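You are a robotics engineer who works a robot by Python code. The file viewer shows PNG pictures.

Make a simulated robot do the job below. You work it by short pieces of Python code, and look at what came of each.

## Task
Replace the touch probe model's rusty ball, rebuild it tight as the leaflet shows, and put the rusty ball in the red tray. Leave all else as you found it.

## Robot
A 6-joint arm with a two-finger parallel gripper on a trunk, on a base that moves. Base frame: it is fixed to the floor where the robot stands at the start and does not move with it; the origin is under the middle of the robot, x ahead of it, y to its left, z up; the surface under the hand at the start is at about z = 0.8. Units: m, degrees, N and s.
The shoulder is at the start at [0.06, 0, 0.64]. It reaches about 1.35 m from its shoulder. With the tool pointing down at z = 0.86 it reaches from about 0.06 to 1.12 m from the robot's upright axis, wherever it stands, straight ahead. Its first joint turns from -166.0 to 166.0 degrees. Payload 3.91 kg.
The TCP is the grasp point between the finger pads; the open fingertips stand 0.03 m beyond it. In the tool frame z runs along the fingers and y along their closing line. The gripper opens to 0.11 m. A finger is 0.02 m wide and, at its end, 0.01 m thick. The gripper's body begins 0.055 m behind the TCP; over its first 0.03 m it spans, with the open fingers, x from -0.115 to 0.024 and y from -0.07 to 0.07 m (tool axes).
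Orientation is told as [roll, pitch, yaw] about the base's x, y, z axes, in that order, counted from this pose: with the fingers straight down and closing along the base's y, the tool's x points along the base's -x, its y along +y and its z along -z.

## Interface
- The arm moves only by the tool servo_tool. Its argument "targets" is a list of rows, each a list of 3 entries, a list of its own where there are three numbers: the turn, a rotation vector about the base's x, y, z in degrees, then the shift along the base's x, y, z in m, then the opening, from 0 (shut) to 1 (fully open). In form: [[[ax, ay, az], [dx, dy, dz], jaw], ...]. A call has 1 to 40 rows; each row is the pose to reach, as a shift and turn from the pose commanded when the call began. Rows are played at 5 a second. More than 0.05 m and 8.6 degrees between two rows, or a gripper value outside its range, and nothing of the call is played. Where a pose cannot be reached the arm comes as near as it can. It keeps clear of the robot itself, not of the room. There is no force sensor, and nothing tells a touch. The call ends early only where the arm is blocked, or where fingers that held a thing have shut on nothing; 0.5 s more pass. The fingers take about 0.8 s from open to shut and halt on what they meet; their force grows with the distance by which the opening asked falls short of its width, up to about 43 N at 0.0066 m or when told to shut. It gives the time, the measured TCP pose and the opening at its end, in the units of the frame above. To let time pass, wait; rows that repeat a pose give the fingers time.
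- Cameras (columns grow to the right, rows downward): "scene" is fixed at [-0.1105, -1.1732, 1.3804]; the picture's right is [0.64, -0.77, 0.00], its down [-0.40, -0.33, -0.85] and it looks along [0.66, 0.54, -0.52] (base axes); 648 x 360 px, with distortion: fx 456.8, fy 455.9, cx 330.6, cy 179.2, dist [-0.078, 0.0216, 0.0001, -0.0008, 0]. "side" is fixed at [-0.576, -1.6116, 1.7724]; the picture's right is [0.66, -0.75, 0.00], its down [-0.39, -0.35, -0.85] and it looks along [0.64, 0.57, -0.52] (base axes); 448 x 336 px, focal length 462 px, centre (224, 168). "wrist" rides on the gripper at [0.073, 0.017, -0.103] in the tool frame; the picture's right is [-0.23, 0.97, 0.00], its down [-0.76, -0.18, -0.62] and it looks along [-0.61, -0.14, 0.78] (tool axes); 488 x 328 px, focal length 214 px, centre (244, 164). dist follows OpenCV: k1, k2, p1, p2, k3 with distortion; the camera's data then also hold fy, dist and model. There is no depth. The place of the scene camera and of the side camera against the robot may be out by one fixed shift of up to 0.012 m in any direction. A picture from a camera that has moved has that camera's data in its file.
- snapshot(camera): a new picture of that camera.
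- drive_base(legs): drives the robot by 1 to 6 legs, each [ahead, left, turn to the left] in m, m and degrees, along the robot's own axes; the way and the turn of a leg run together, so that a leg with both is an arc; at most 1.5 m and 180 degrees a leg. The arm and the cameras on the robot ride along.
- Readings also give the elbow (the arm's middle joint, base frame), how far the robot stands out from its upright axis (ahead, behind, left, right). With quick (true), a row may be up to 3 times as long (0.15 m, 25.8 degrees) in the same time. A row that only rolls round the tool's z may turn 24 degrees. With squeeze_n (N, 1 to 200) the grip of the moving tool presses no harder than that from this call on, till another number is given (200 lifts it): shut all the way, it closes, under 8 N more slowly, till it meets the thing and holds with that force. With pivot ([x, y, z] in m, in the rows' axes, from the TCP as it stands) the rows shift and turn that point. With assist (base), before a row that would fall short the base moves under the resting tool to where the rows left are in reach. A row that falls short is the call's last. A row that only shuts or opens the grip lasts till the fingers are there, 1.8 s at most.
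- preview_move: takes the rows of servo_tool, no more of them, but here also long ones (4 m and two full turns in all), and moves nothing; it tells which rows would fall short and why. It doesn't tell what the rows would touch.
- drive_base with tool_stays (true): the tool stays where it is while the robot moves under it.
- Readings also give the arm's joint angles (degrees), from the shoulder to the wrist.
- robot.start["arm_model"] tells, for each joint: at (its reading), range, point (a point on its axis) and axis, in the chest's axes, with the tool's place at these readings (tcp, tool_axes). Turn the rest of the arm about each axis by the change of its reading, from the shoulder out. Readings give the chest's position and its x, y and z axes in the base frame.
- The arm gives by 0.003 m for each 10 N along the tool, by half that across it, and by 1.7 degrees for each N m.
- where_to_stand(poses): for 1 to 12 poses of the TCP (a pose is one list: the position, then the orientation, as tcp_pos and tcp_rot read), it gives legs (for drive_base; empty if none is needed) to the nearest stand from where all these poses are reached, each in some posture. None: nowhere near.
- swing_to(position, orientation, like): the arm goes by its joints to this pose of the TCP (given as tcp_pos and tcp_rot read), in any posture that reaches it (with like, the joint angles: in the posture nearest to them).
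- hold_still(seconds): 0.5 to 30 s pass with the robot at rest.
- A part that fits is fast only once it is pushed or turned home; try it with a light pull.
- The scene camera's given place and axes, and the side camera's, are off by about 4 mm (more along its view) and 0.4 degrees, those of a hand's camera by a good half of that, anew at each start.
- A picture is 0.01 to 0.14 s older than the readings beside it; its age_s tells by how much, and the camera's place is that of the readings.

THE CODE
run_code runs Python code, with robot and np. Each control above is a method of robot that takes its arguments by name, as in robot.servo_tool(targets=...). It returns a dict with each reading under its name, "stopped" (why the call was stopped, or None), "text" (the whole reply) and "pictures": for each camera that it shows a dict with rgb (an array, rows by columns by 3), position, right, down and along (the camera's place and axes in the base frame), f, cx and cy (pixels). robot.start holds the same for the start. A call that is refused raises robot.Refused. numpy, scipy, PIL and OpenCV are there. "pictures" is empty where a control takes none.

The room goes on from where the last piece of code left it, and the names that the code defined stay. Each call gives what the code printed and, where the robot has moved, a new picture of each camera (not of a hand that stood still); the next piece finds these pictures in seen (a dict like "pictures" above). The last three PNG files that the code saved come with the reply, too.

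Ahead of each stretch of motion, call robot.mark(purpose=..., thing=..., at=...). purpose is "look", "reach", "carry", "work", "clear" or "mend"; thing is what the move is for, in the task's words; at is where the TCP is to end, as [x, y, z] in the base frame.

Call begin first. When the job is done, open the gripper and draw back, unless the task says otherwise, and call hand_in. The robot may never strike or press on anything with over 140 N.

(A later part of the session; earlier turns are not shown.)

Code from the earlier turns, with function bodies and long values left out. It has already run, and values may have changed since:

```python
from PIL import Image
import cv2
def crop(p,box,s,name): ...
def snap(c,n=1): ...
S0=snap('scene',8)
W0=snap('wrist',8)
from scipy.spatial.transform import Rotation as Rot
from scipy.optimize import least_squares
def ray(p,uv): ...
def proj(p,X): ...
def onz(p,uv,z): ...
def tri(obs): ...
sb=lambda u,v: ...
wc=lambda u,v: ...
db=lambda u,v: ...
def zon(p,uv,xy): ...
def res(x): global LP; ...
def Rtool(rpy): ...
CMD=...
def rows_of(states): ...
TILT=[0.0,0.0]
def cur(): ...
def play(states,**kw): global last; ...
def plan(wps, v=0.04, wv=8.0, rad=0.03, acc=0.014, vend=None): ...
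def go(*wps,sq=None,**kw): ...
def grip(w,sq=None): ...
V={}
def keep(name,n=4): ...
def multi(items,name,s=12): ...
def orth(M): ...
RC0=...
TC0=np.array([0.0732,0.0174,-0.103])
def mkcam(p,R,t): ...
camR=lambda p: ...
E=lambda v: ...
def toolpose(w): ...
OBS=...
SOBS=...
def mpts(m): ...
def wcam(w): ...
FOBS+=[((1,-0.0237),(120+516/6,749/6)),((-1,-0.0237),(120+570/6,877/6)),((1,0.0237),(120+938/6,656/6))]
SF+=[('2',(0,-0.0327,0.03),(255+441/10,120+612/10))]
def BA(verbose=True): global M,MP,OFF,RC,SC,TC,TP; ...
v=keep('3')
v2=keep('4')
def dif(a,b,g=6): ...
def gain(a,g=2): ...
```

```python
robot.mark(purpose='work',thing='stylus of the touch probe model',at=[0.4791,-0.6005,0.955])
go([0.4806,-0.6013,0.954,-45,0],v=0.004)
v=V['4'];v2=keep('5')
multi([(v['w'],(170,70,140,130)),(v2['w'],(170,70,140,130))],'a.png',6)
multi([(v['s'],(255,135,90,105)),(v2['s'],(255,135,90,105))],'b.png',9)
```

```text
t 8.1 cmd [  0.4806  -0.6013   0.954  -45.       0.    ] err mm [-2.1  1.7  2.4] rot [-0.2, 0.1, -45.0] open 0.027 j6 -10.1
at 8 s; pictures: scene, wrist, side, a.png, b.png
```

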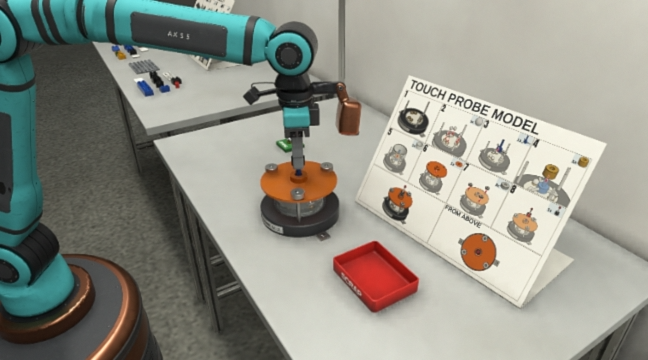

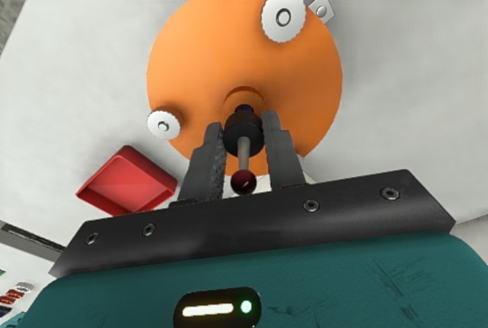

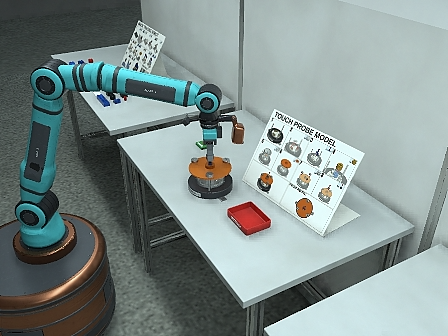

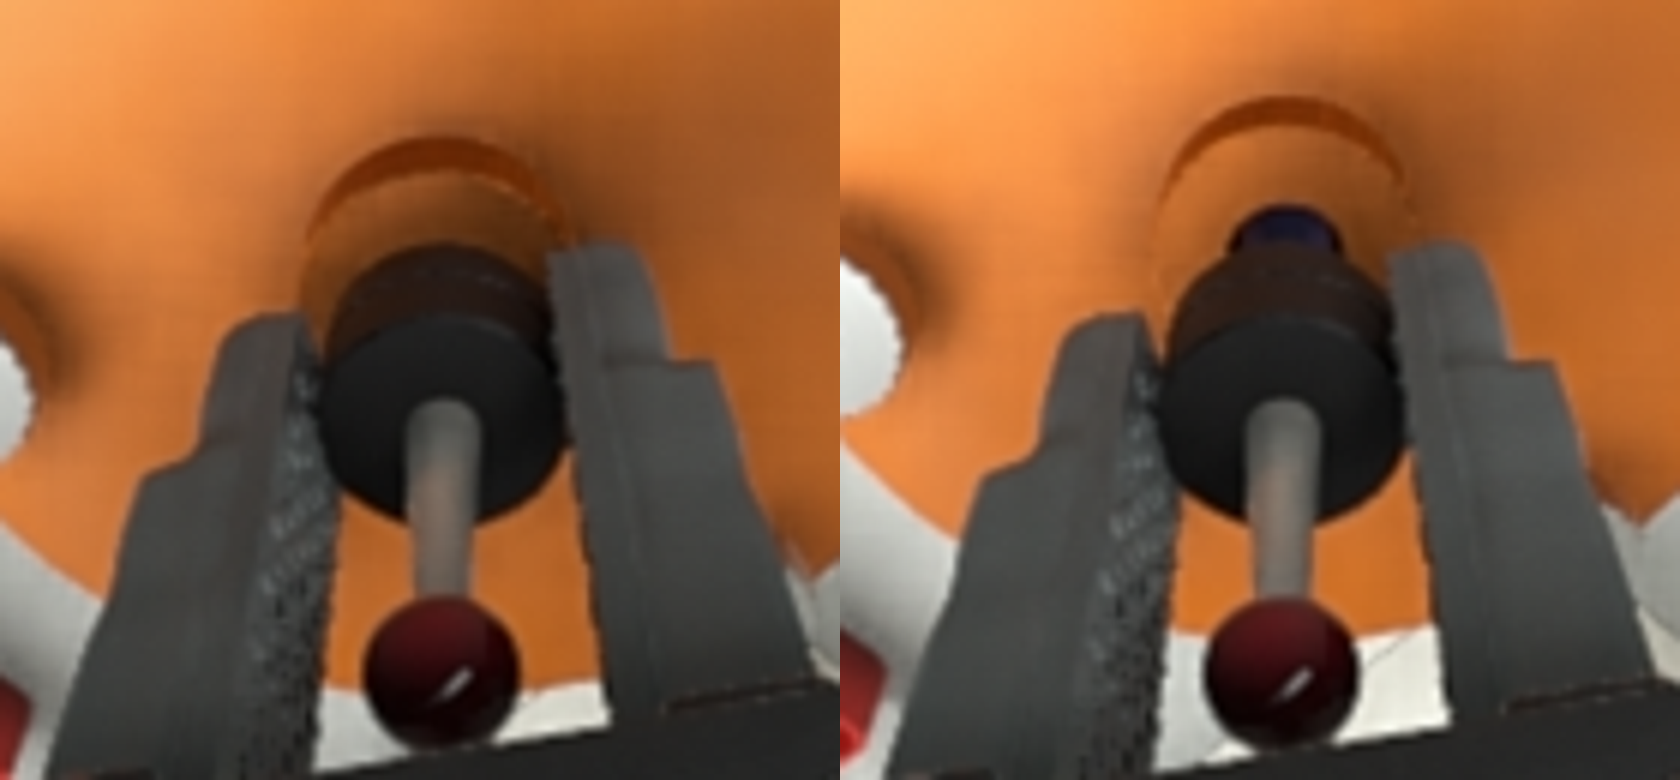

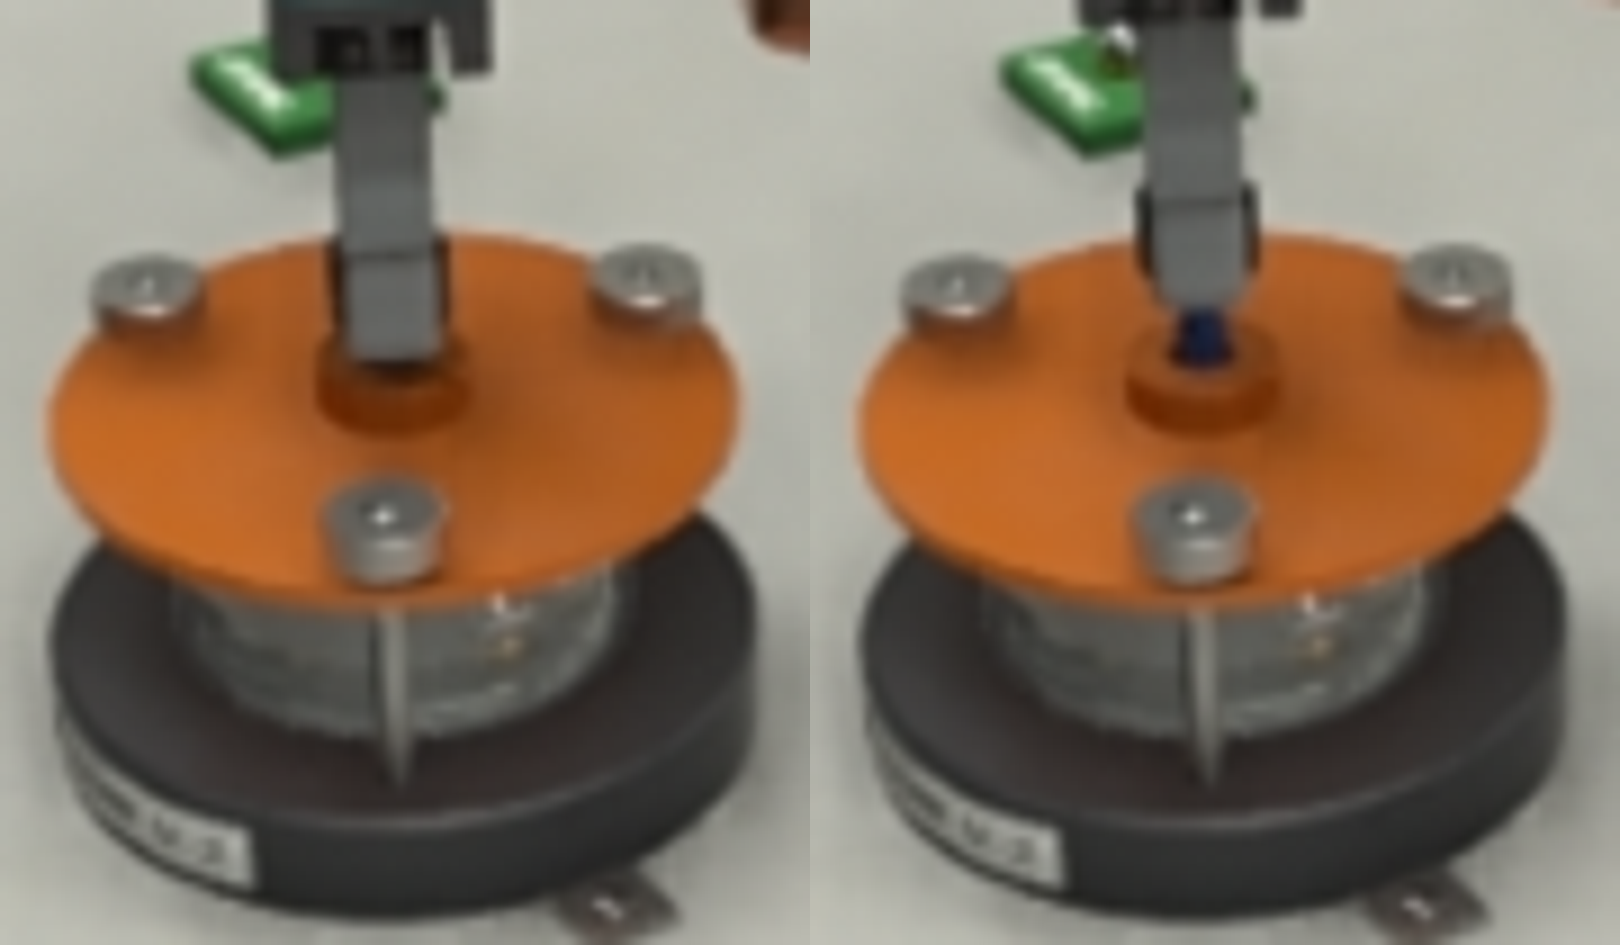

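```python
robot.mark(purpose='work',thing='stylus of the touch probe model',at=[0.4791,-0.6005,0.971])
go([0.4806,-0.6013,0.970,-45,0],v=0.006)
v=V['5'];v2=keep('6')
multi([(v['w'],(170,70,140,130)),(v2['w'],(170,70,140,130))],'a.png',6)
multi([(v['s'],(255,135,90,105)),(v2['s'],(255,135,90,105))],'b.png',9)
```

```text
t 9.3 cmd [  0.4806  -0.6013   0.97   -45.       0.    ] err mm [-1.5  1.5  2.3] rot [-0.2, 0.1, -45.0] open 0.027 j6 -10.1
at 9 s; pictures: scene, wrist, side, a.png, b.png
```

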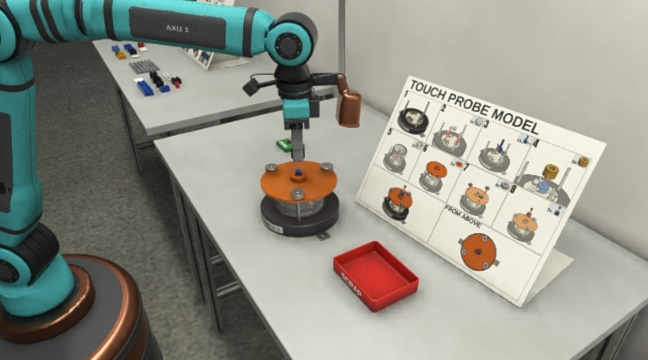

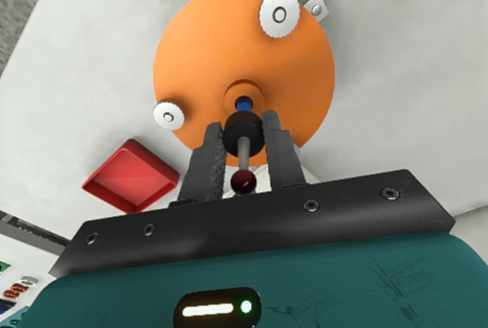

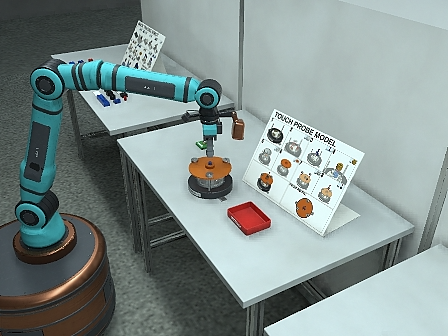

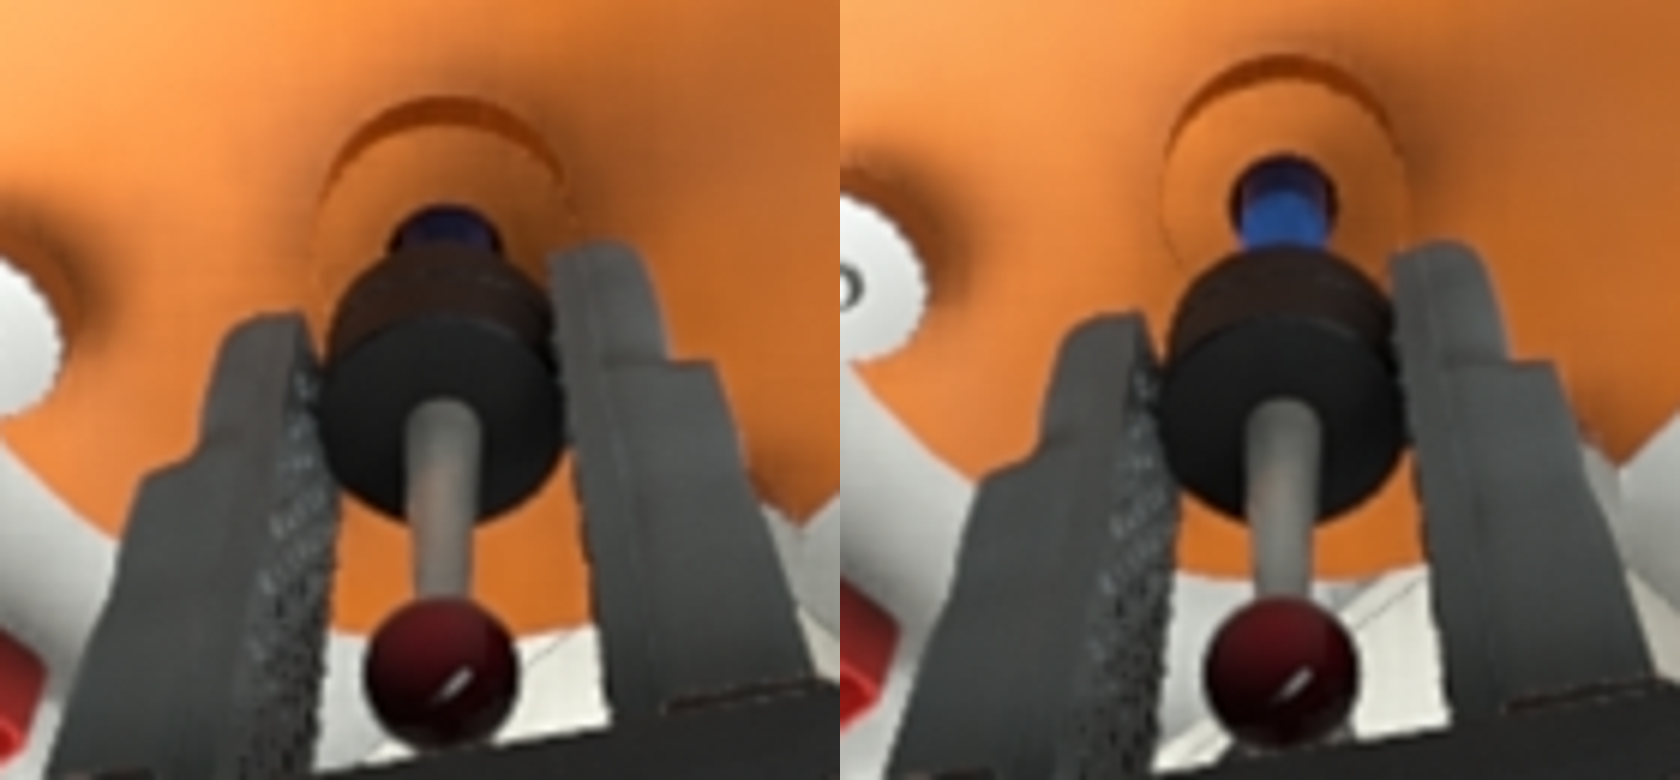

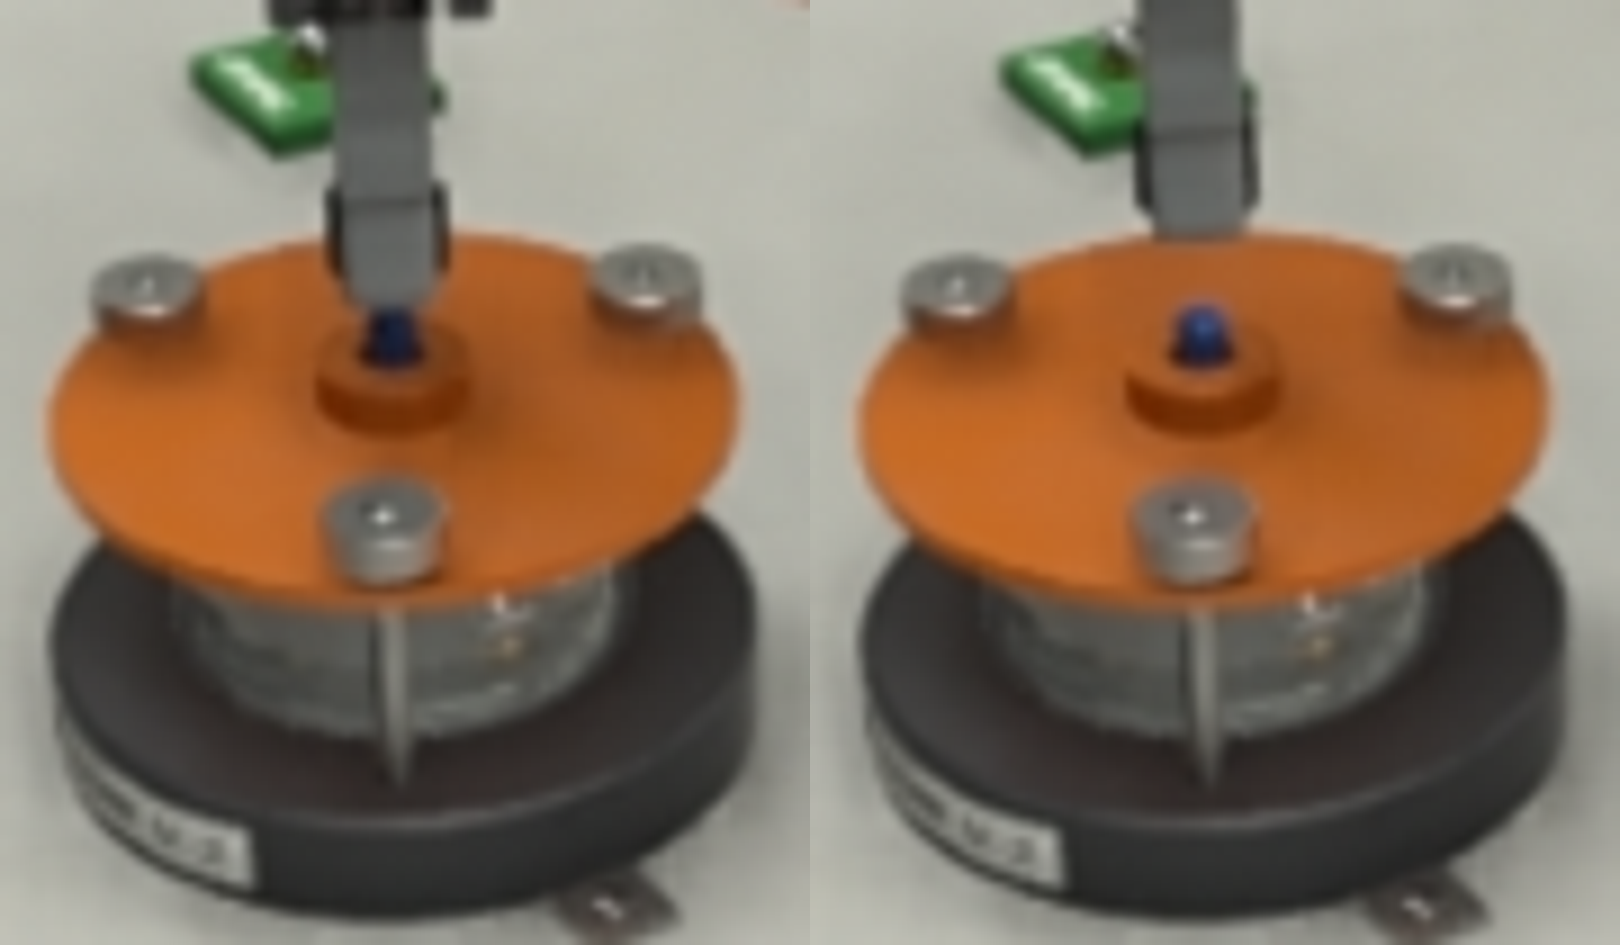

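```python
def overlay(p,cam,curves,box,s,name=None):
    x,y,w,h=box; im=np.array(Image.fromarray(p['rgb']).crop((x,y,x+w,y+h)).resize((w*s,h*s),Image.BICUBIC))
    for X in curves:
        for u in (proj(cam,X)-[x,y])*s: cv2.circle(im,(int(u[0]),int(u[1])),1,(0,255,0),-1)
    if name: Image.fromarray(im).save(name)
    return im
def circ(c,r,z,n=48):
    a=np.linspace(0,2*np.pi,n,endpoint=False); return np.c_[c[0]+r*np.cos(a),c[1]+r*np.sin(a),np.full(n,z)]
HC=mkcam(W0,RC,TC)
def zrim(cam,uv,c,r,z0):
    return least_squares(lambda z:np.linalg.norm(onz(cam,uv,z[0])[:2]-c[:2])-r,[z0]).x[0]
print('ruby',onz(HC,(170+442/6,70+674/6),0.9332-0.9559))
for uv in [(243.8,110.5),(243.7,122),(243.7,157.7)]: print(zrim(HC,uv,np.array([-0.0005,0]),0.0135,0.02))
R,t=TP['2']; c2=mkcam(W0,R@RC,t+R@TC); C0=M[:2].copy()
print('boss bottom',zrim(c2,(120+738/6,585/6),C0,0.0175,0.89),'top',zrim(c2,(120+738/6,620/6),C0,0.0175,0.89))
cur_=[circ(C0,0.079,0.888,90),circ(C0,0.0175,0.898),circ(C0,0.0175,0.888)]+[circ(MP[n],0.013,z) for n in 'ABC' for z in (0.8993,0.888)]
overlay(V['2']['w'],c2,cur_,(120,0,240,200),6,'a.png')
overlay(V['6']['s'],SC,cur_+[circ(C0,0.082,0.8,90),circ(C0,0.082,0.825,90),circ(C0,0.006,0.91)],(255,150,90,95),12,'b.png');
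```

```text
ruby [-0.0008 -0.0001 -0.0227]
0.031849450074396976
0.015646167071929208
0.015553084308602423
boss bottom 0.8866765873645551 top 0.8970459332712077
at 9 s; pictures: a.png, b.png
```

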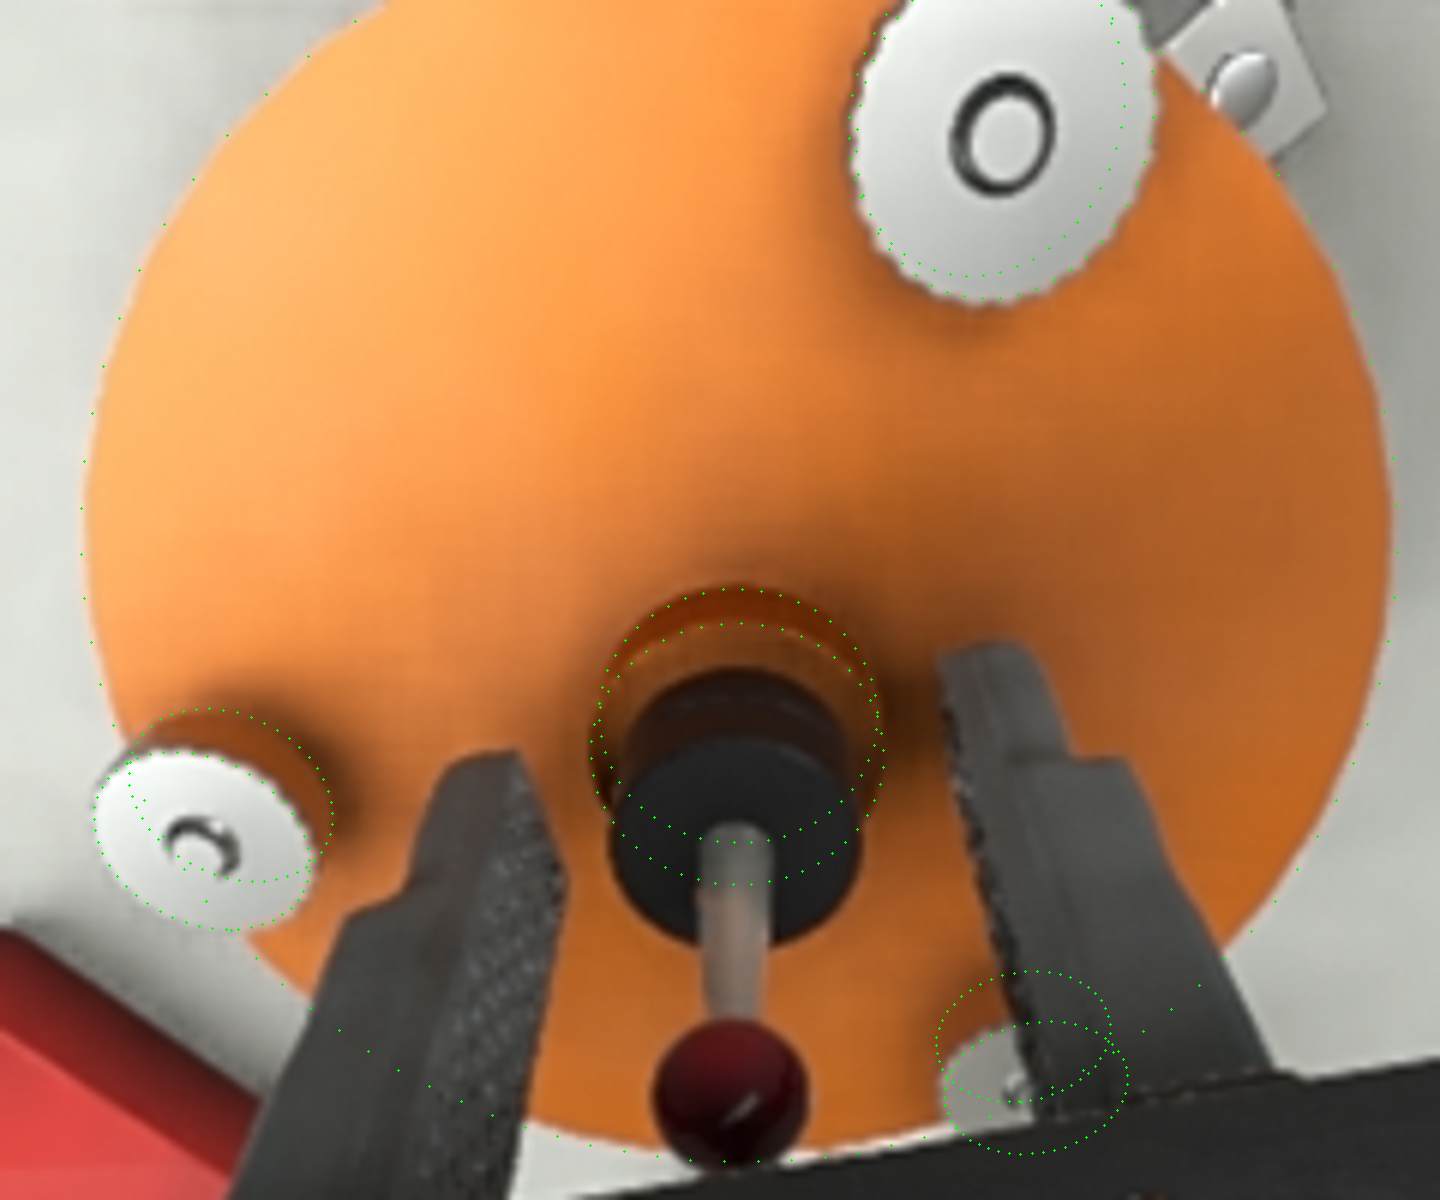

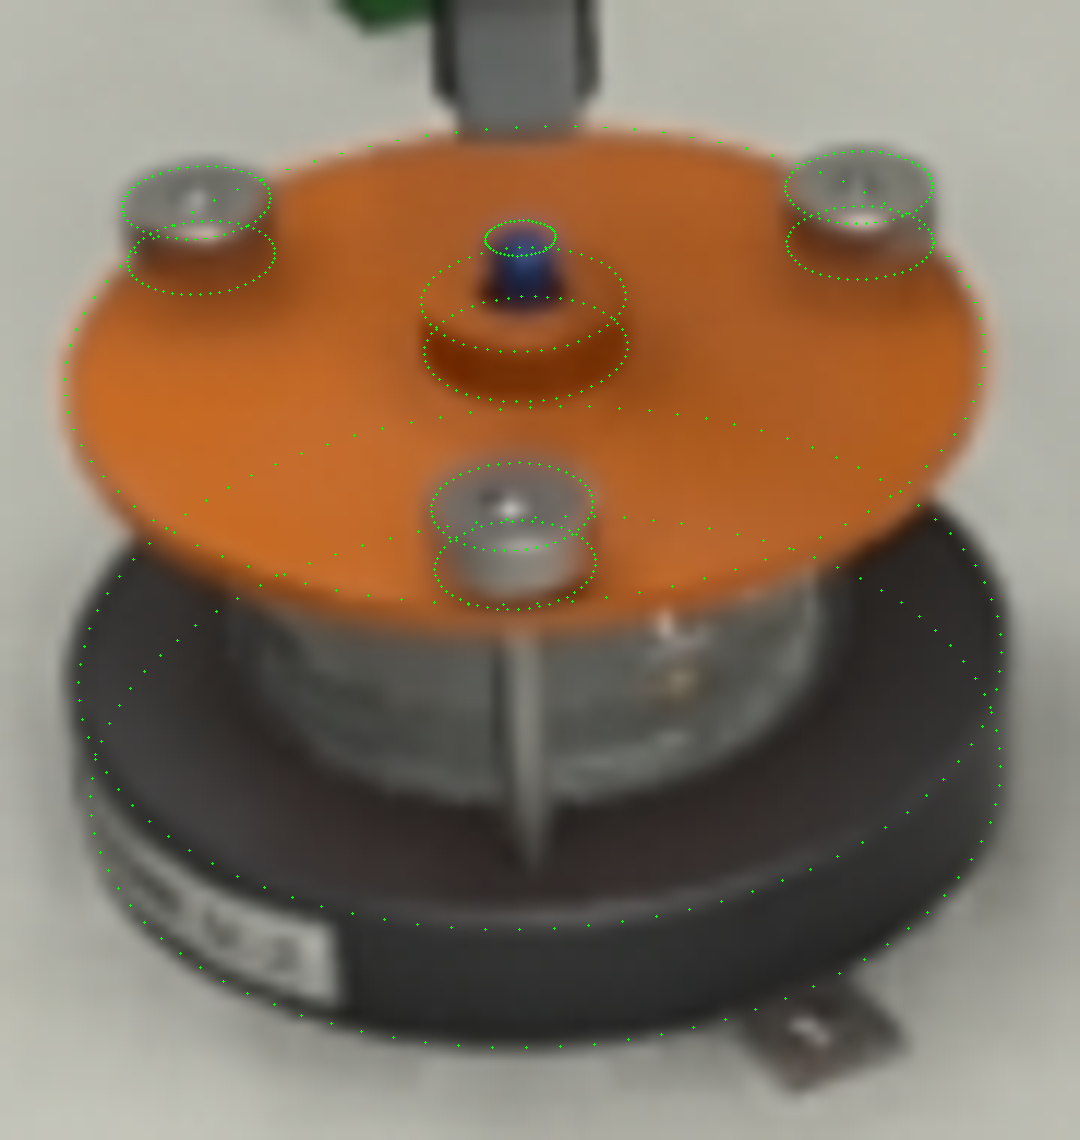

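```python
th=np.radians(M[4]); U=np.array([np.cos(th),np.sin(th)]); Vv=np.array([-np.sin(th),np.cos(th)])
T=lambda u,v: C0+u*U+v*Vv
PARK=dict(sty=T(-0.13,0.24))
x,y=PARK['sty']; print(x,y)
robot.mark(purpose='carry',thing='stylus of the touch probe model',at=[x,y,0.832])
go([0.4806-0.02,-0.6013+0.1,0.972,-45,0],[x,y,0.93,-45,0],[x,y,0.831,-45,0],rad=0.06,vend=0.005)
v=keep('sty_down')
multi([(V['6']['w'],(170,70,140,130)),(v['w'],(170,70,140,130))],'a.png',6)
u=proj(SC,[x,y,0.83])[0].astype(int); multi([(v['s'],(u[0]-40,u[1]-40,80,80))],'b.png',10)
```

```text
0.43344748462156074 -0.33135455838542227
t 12.9 cmd [  0.4334  -0.3314   0.831  -45.       0.    ] err mm [-2.3  1.7  3.5] rot [-0.2, 0.1, -45.0] open 0.027 j6 3.4
at 13 s; pictures: scene, wrist, side, a.png, b.png
```

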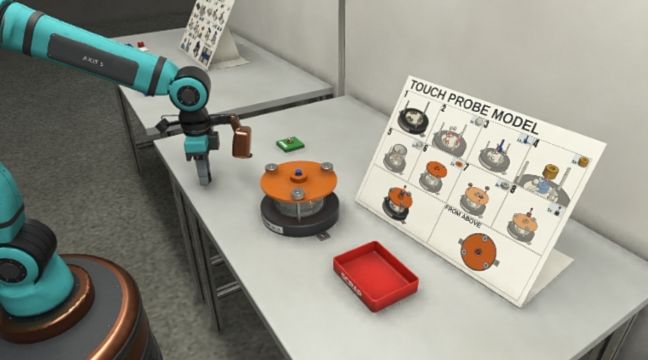

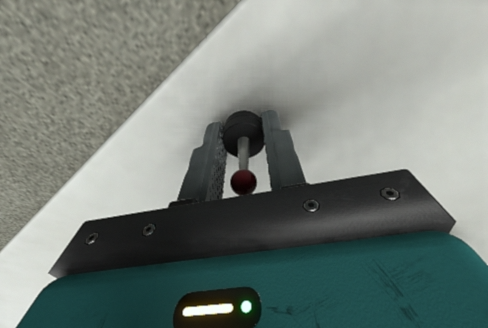

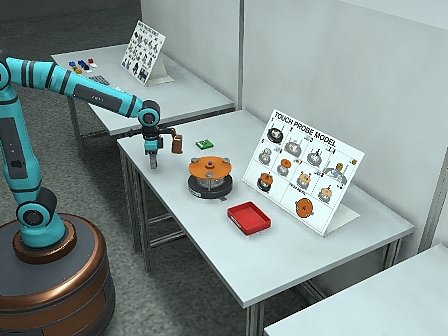

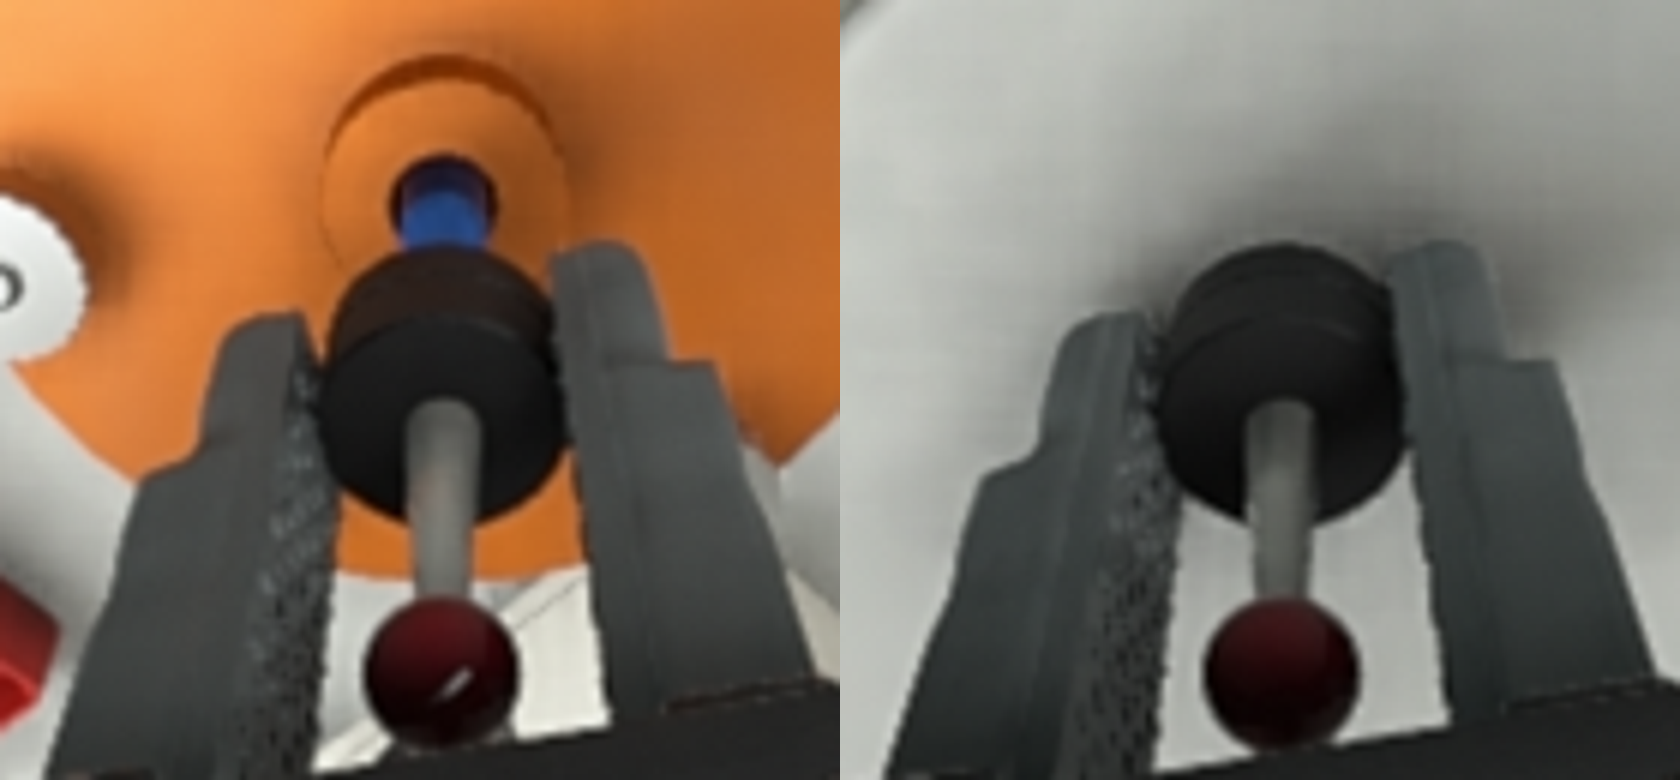

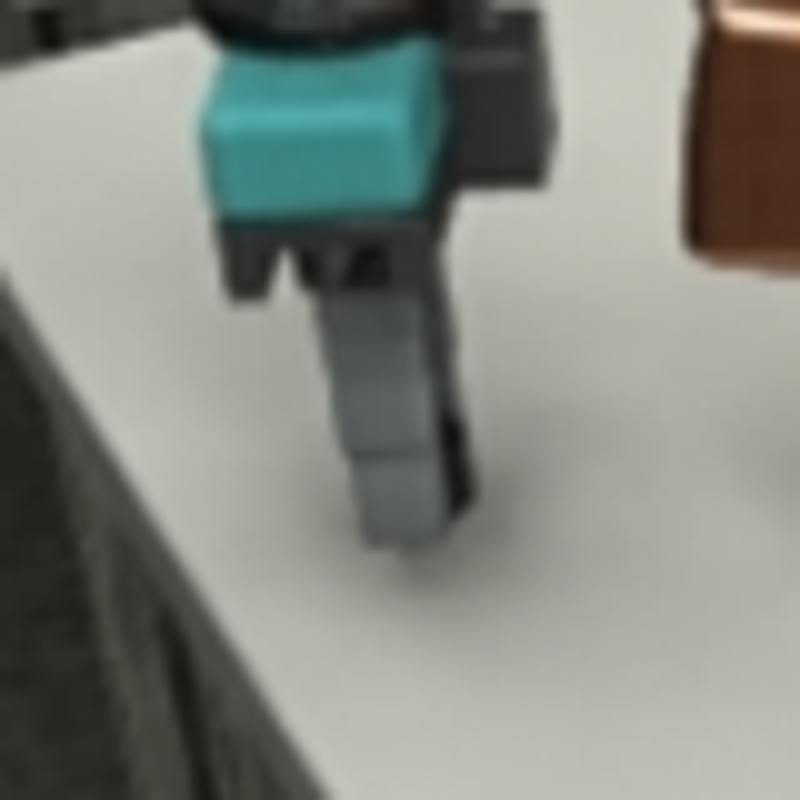

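```python
robot.mark(purpose='clear',thing='stylus of the touch probe model',at=[x,y,0.92])
grip(0.046)
v=keep('sty_rel')
multi([(V['sty_down']['w'],(170,70,140,130)),(v['w'],(170,70,140,130))],'a.png',6)
print(last['text'])
for k in V: print(k,np.round((toolpose(V[k]['w'])[1]-V[k]['w']['cmd'][:3])*1000,1),np.round((V[k]['w']['tcp']-V[k]['w']['cmd'][:3])*1000,1))
```

```text
t 13.5 cmd [  0.4334  -0.3314   0.831  -45.       0.046 ] err mm [-2.   1.6  3. ] rot [-0.2, 0.2, -45.0] open 0.0459 j6 3.4
time: 13.5
tcp_pos: [0.4314, -0.3298, 0.834]
tcp_rot: [-0.2, 0.2, -45.0]
opening: 0.0459
joint angles: [41.6, -6.3, 0.0, 121.8, -0.2, 64.5, 3.4]
elbow: [0.0456, 0.0137, 1.2335]
joints allow a turn about the tool's z of: [160.0, -170.0]
robot x, y, heading: [0.0007, 0.0001, 0.0]
stands out: [0.538, 0.305, 0.305, 0.451]
chest position: [0.0612, -0.0017, 0.6391]
chest axes: [[1.0, 0.0, -0.002], [0.0, 1.0, 0.001], [0.002, -0.001, 1.0]]
0 [0.3 0.2 0.5] [0. 0. 0.]
1 [-2.3  0.4  2. ] [-2.8 -0.8  3. ]
2 [-2.7  0.4  1.1] [-0.9  0.7  0.9]
3 [-2.6  1.6  1.9] [-2.4  1.1  1.7]
4 [-0.7  2.4  1.1] [-3.1  1.9  1.5]
5 [-1.2  0.2  1.7] [-2.1  1.7  2.4]
6 [-1.1  0.5  2.9] [-1.5  1.5  2.3]
sty_down [-3.4  1.6  3.2] [-2.3  1.7  3.5]
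sty_rel [-3.1  1.6  2.7] [-2.   1.6  3. ]
at 14 s; pictures: scene, wrist, side, a.png
```

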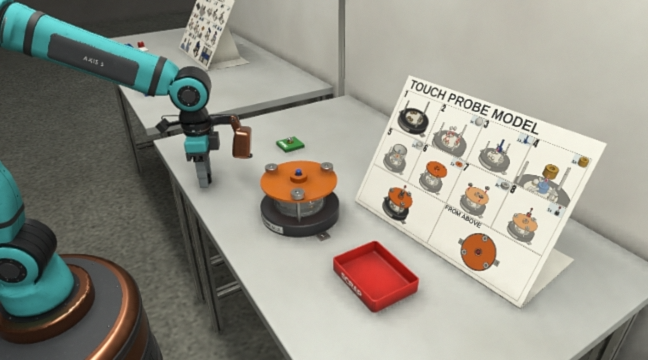

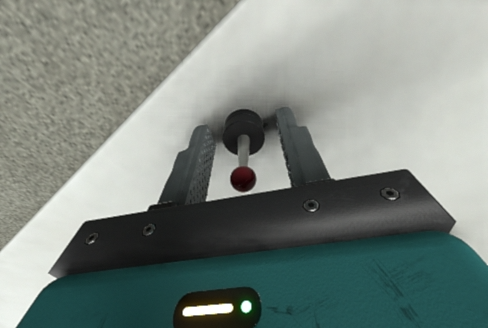

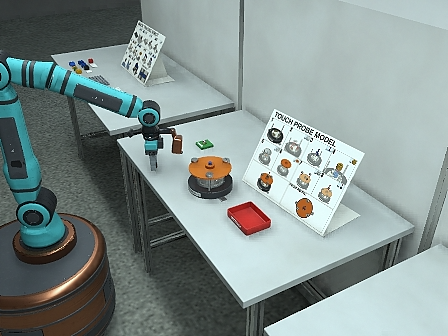

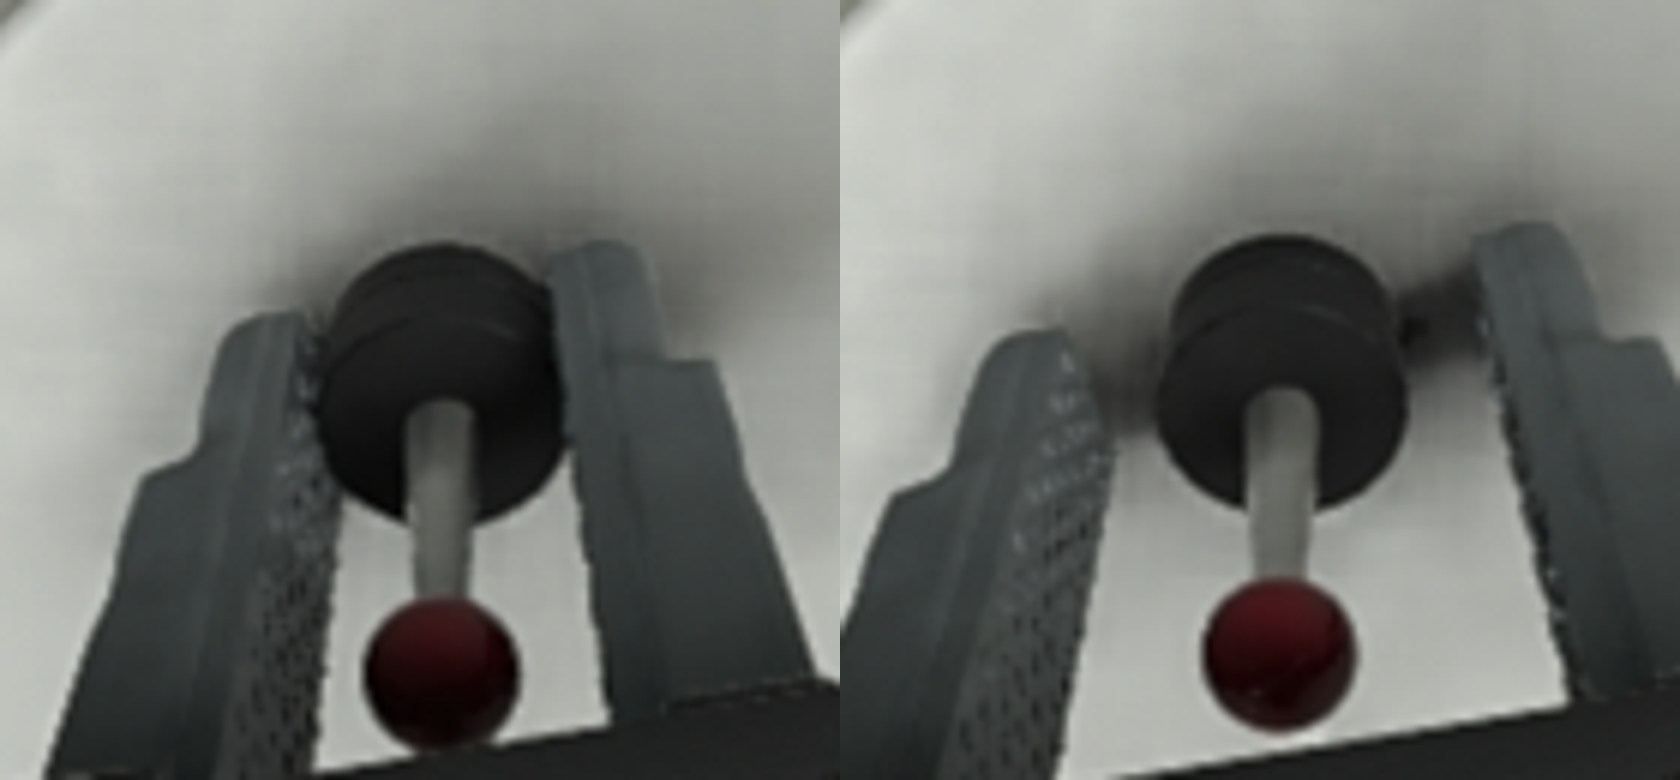

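```python
TILT[:]=[0.03,-0.25]
def rows_of(states):
    rows=[]
    for s in states:
        Rn=Rot.from_euler('xyz',[TILT[0],TILT[1],0],degrees=True)*Rot.from_euler('z',s[3],degrees=True)
        rv=(Rn*CMD['R'].inv()).as_rotvec(degrees=True); d=s[3]-CMD['yaw']
        if abs(d)>170 and rv[2]*d<0: rv=rv*(1-360/np.linalg.norm(rv))
        rows.append([[float(v) for v in rv],[float(v) for v in (np.array(s[:3])-CMD['p'])],float(np.clip(s[4]/0.11,0,1))])
    return rows,Rn
OF=np.array([-0.0018,0.0008,0.0016])
a=MP['A']-OF
st=plan([[x,y,0.93,-50,0.046],[x+0.01,y-0.07,0.965,-110,0.046],[a[0],a[1],0.965,-210,0.046],[a[0],a[1],0.94,-215,0.046]],rad=0.04)
print(len(st)); print(robot.preview_move(targets=rows_of(st)[0])['text'])
robot.mark(purpose='reach',thing='first thumb nut',at=[*MP['A'][:2],0.92])
play(st)
v=keep('A1'); w=v['w']
def show(k,curves,box=(120,0,240,200),s=6,name='a.png',cam=None):
    w=V[k]['w']; overlay(w,cam or wcam(w),curves,box,s,name)
print({n:proj(wcam(w),X)[0] for n,X in MP.items()})
show('A1',cur_)
```

```text
26
every row is in reach
t 19.2 cmd [   0.4678   -0.535     0.94   -215.        0.046 ] err mm [-3.9  1.   2.7] rot [-0.6, -0.1, 145.3] open 0.0459 j6 161.5
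{'B': array([ 248.7785, -153.512 ]), 'A': array([243.8488, 118.621 ]), 'C': array([425.1192,  27.7503]), 'ruby': array([339.1976,  44.1386]), 'tab': array([198.4525,  66.4324]), 'tab2': array([398.1567, -60.6662])}
at 19 s; pictures: scene, wrist, side, a.png
```

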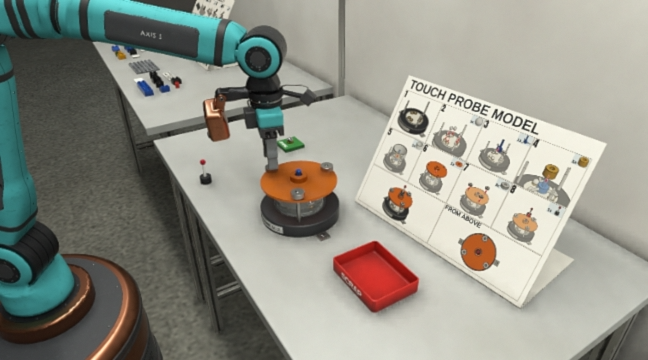

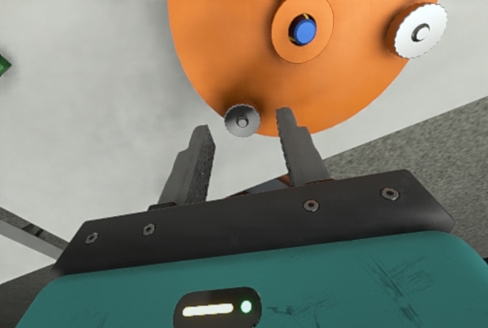

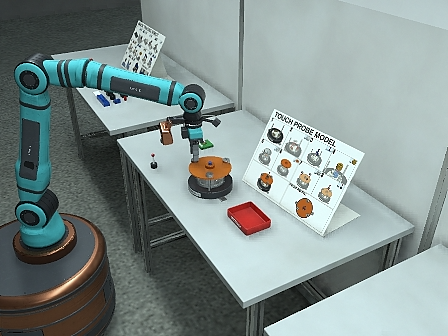

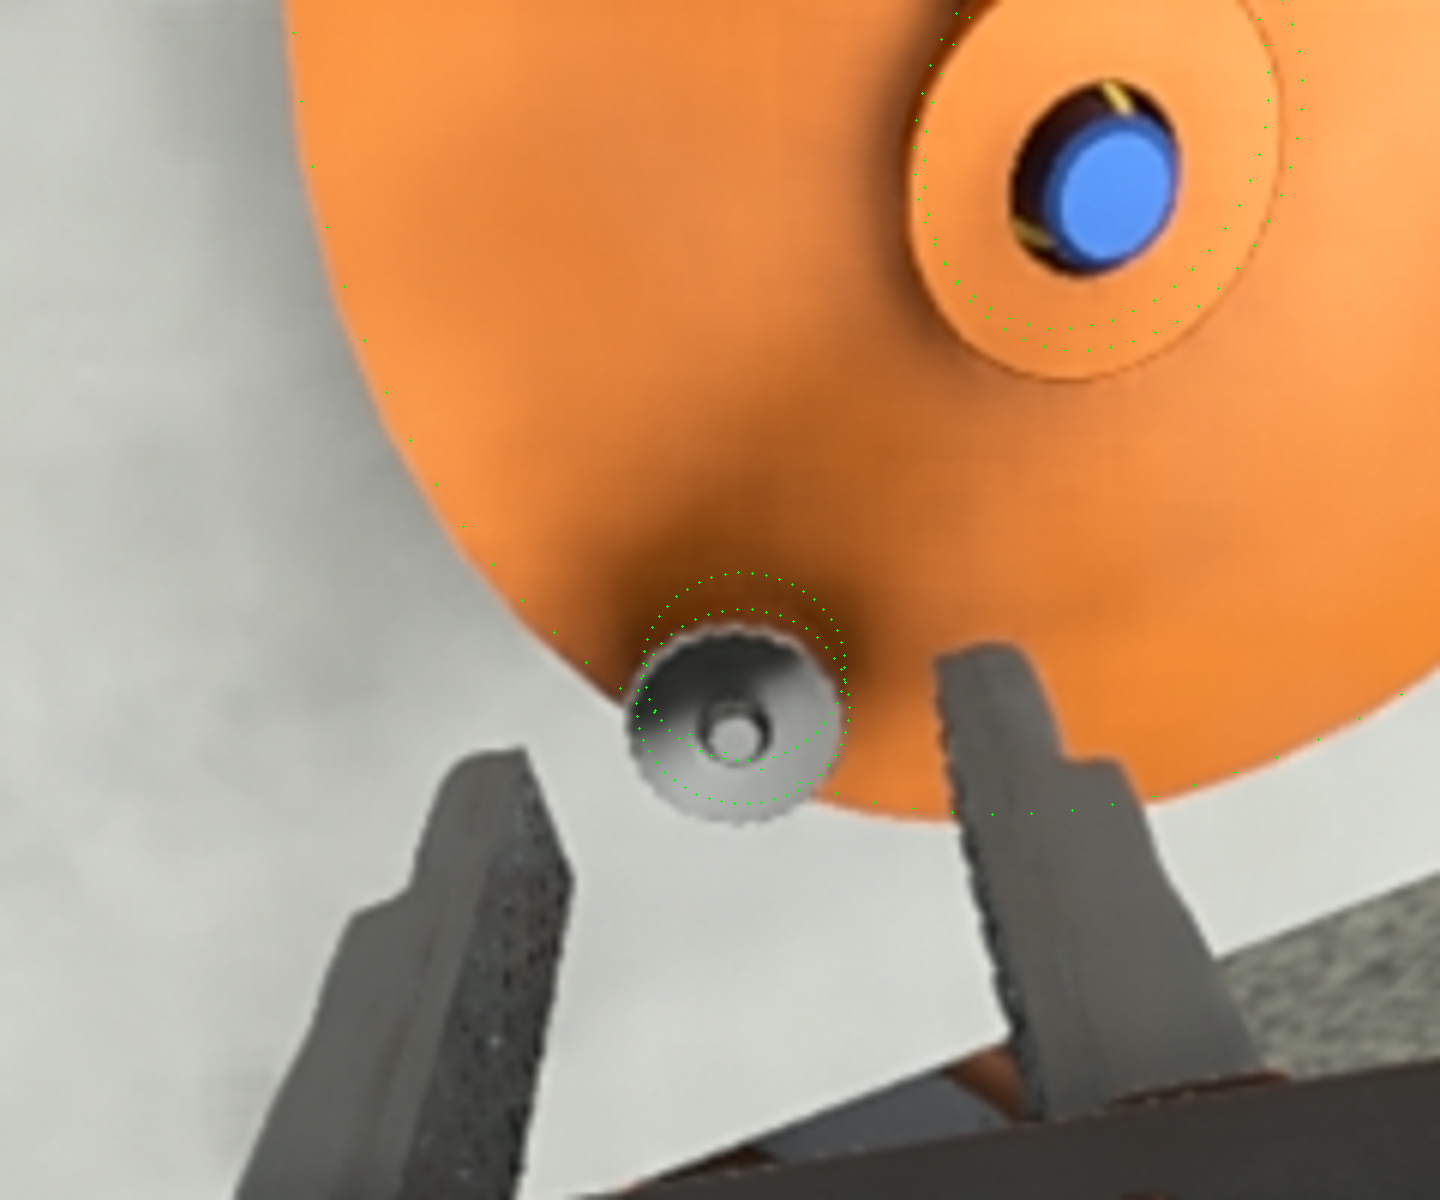

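```python
multi([(V['A1']['w'],(390,0,60,64)),(V['A1']['w'],(220,100,44,44))],'a.png',15)
def edgefit(p,cam,c,r,z,win=2.0,n=72,sign=None,mask=None,ch=None):
    # subpixel edge points near a projected circle
    from scipy.ndimage import map_coordinates
    im=p['rgb'].astype(float); P=proj(cam,circ(c,r,z,n)); N=proj(cam,circ(c,r*1.01,z,n))-P; N/=np.linalg.norm(N,axis=1)[:,None]
    ts=np.arange(-win-0.5,win+0.51,0.1); out=[]
    for q,nv in zip(P,N):
        if not(2<q[0]<im.shape[1]-2 and 2<q[1]<im.shape[0]-2) or (mask and not mask(q)): continue
        S=q+ts[:,None]*nv-0.5; I=np.stack([map_coordinates(im[...,k],[S[:,1],S[:,0]],order=1,mode='nearest') for k in range(3)],1)
        if ch is not None: I=(I@np.array(ch))[:,None]
        D=I[10:]-I[:-10]; g=np.linalg.norm(D,axis=1) if sign is None else sign*D.mean(1)
        i=g.argmax()
        if g[i]>8 and 0<i<len(g)-1:
            m=(g>0.6*g[i])&(abs(np.arange(len(g))-i)<12); out.append(q+nv*np.average(ts[5:-5][m],weights=g[m]-0.6*g[i]))
    return np.array(out)
def planepts(cam,E_,z): return np.array([onz(cam,u,z) for u in E_])[:,:2]
def fitcirc(p,cam,uv0,r,z,win=2.0,fixr=False,**kw):
    c=onz(cam,uv0,z)[:2]
    for it in range(3):
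        E_=edgefit(p,cam,c,r,z,win if it==0 else min(win,1.5),**kw); Q=planepts(cam,E_,z)
        s=least_squares(lambda x:(np.linalg.norm(Q-x[:2],axis=1)-(r if fixr else x[2]))*1000,[*c,r],loss='cauchy',f_scale=0.25,x_scale=0.001); c=s.x[:2]; r=s.x[2]
    return c,r,proj(cam,[*c,z])[0],len(Q),np.median(abs(s.fun))
w=V['A1']['w']; cam=wcam(w)
fa=fitcirc(w,cam,(242.5,121.7),0.013,0.8993); fc=fitcirc(w,cam,(420.5,32),0.013,0.8993); print(fa,fc)
for k in '12':
    for n in 'AC': print(k,n,OBS[k][n],fitcirc(V[k]['w'],wcam(V[k]['w']),OBS[k][n],0.013,0.8993))
OBS['A1']=dict(A=fa[2],C=fc[2]); BA()
```

```text
(array([ 0.4646, -0.5312]), np.float64(0.013100516924836686), array([242.4765, 122.5018]), 71, np.float64(0.14280819071279746)) (array([ 0.4278, -0.6421]), np.float64(0.01314369313176807), array([420.1233,  32.6314]), 72, np.float64(0.16625912385745661))
1 A (281.5, 11.1) (array([ 0.4657, -0.5337]), np.float64(0.013303764575006103), array([281.6219,  11.2017]), 46, np.float64(0.1200342698243406))
1 C (176.6, 108.4) (array([ 0.428 , -0.6443]), np.float64(0.01326736852620618), array([176.7277, 108.2246]), 72, np.float64(0.13493970432728283))
2 A (287.16666666666663, 22.666666666666668) (array([ 0.4646, -0.5351]), np.float64(0.013227127924023323), array([287.1396,  22.809 ]), 52, np.float64(0.13671189473484552))
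2 C (153.83333333333334, 141.0) (array([ 0.4273, -0.6456]), np.float64(0.013252114464508706), array([154.2363, 141.1207]), 72, np.float64(0.10850975062721632))
0 C [0.12 0.1 ];0 A [-0.4   0.26];0 tab [0.1  0.08];
 0 pose corr [-0.05 -0.09 -0.05 -1.17 -0.51  0.39] true [ 0.3835 -0.4543  1.0129] true-cmd [-0.9 -0.3  0.9] tip [ 0.3835 -0.4543  0.9829] z [-0.0002  0.0009 -1.    ]
1 C [-0.09  0.01];1 B [ 0.19 -0.26];1 A [0.09 0.09];1 ruby [-0.16 -0.03];1 tab [-0.02 -0.05];
 1 pose corr [ 0.04  0.02  0.08  0.06 -0.01 -0.25] true [ 0.4764 -0.6022  0.9868] true-cmd [-2.3  0.4  1.8] tip [ 0.4763 -0.6022  0.9568] z [-0.0041 -0.0005 -1.    ]
2 A [ 0.12 -0.29];2 C [ 0.07 -0.03];2 ruby [0.02 0.19];2 tab [-0.14 -0.01];
 2 pose corr [-0.03 -0.04 -0.05  0.92  1.26  0.27] true [ 0.4787 -0.5985  0.9333] true-cmd [-1.8  1.7  1.3] tip [ 0.4785 -0.5984  0.9033] z [-0.007   0.0014 -1.    ]
A1 A [-0.04 -0.37];A1 C [0.13 0.19];
 A1 pose corr [-0.02  0.1  -0.15  0.66 -2.03  0.23] true [ 0.465  -0.5351  0.9415] true-cmd [-2.7 -0.   1.5] tip [ 0.4652 -0.5348  0.9115] z [ 0.0057  0.0074 -1.    ]
[-0.09  0.02][-0.09 -0.09][0.08 0.21][-0.23 -0.27][ 0.24 -0.4 ][0.21 0.38][-0.84  0.26][ 0.9  -0.41][0.39 0.4 ][-0.71  0.22]A [-0.16  0.03]B [-0.08  0.01]C [-0.09  0.01]ruby [0.09 0.52]tab2 [ 0.32 -0.09][ 0.62 -0.74][-0.35  0.21][-0.45 -0.33]
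model [  0.4787  -0.5997   0.8997   0.0674 -18.7306   0.9563   0.8034   0.0958] sd [0.0005 0.0005 0.0006 0.0002 0.1316 0.0006 0.001  0.0004] 
hand [ 0.085  -0.0369  0.0283 -1.1077 -0.1274  1.4504] scene [ 0.3294  0.2114 -0.1053  9.7642  9.7819 -2.4917 -0.6239] off [-0.0018  0.0004  0.0013]
{'B': array([ 0.5425, -0.6214,  0.8997]), 'A': array([ 0.4655, -0.5336,  0.8997]), 'C': array([ 0.428 , -0.6442,  0.8997]), 'ruby': array([ 0.4787, -0.5997,  0.9563]), 'tab': array([ 0.5094, -0.509 ,  0.8034]), 'tab2': array([ 0.4479, -0.6904,  0.8034])}
at 19 s; pictures: a.png
```

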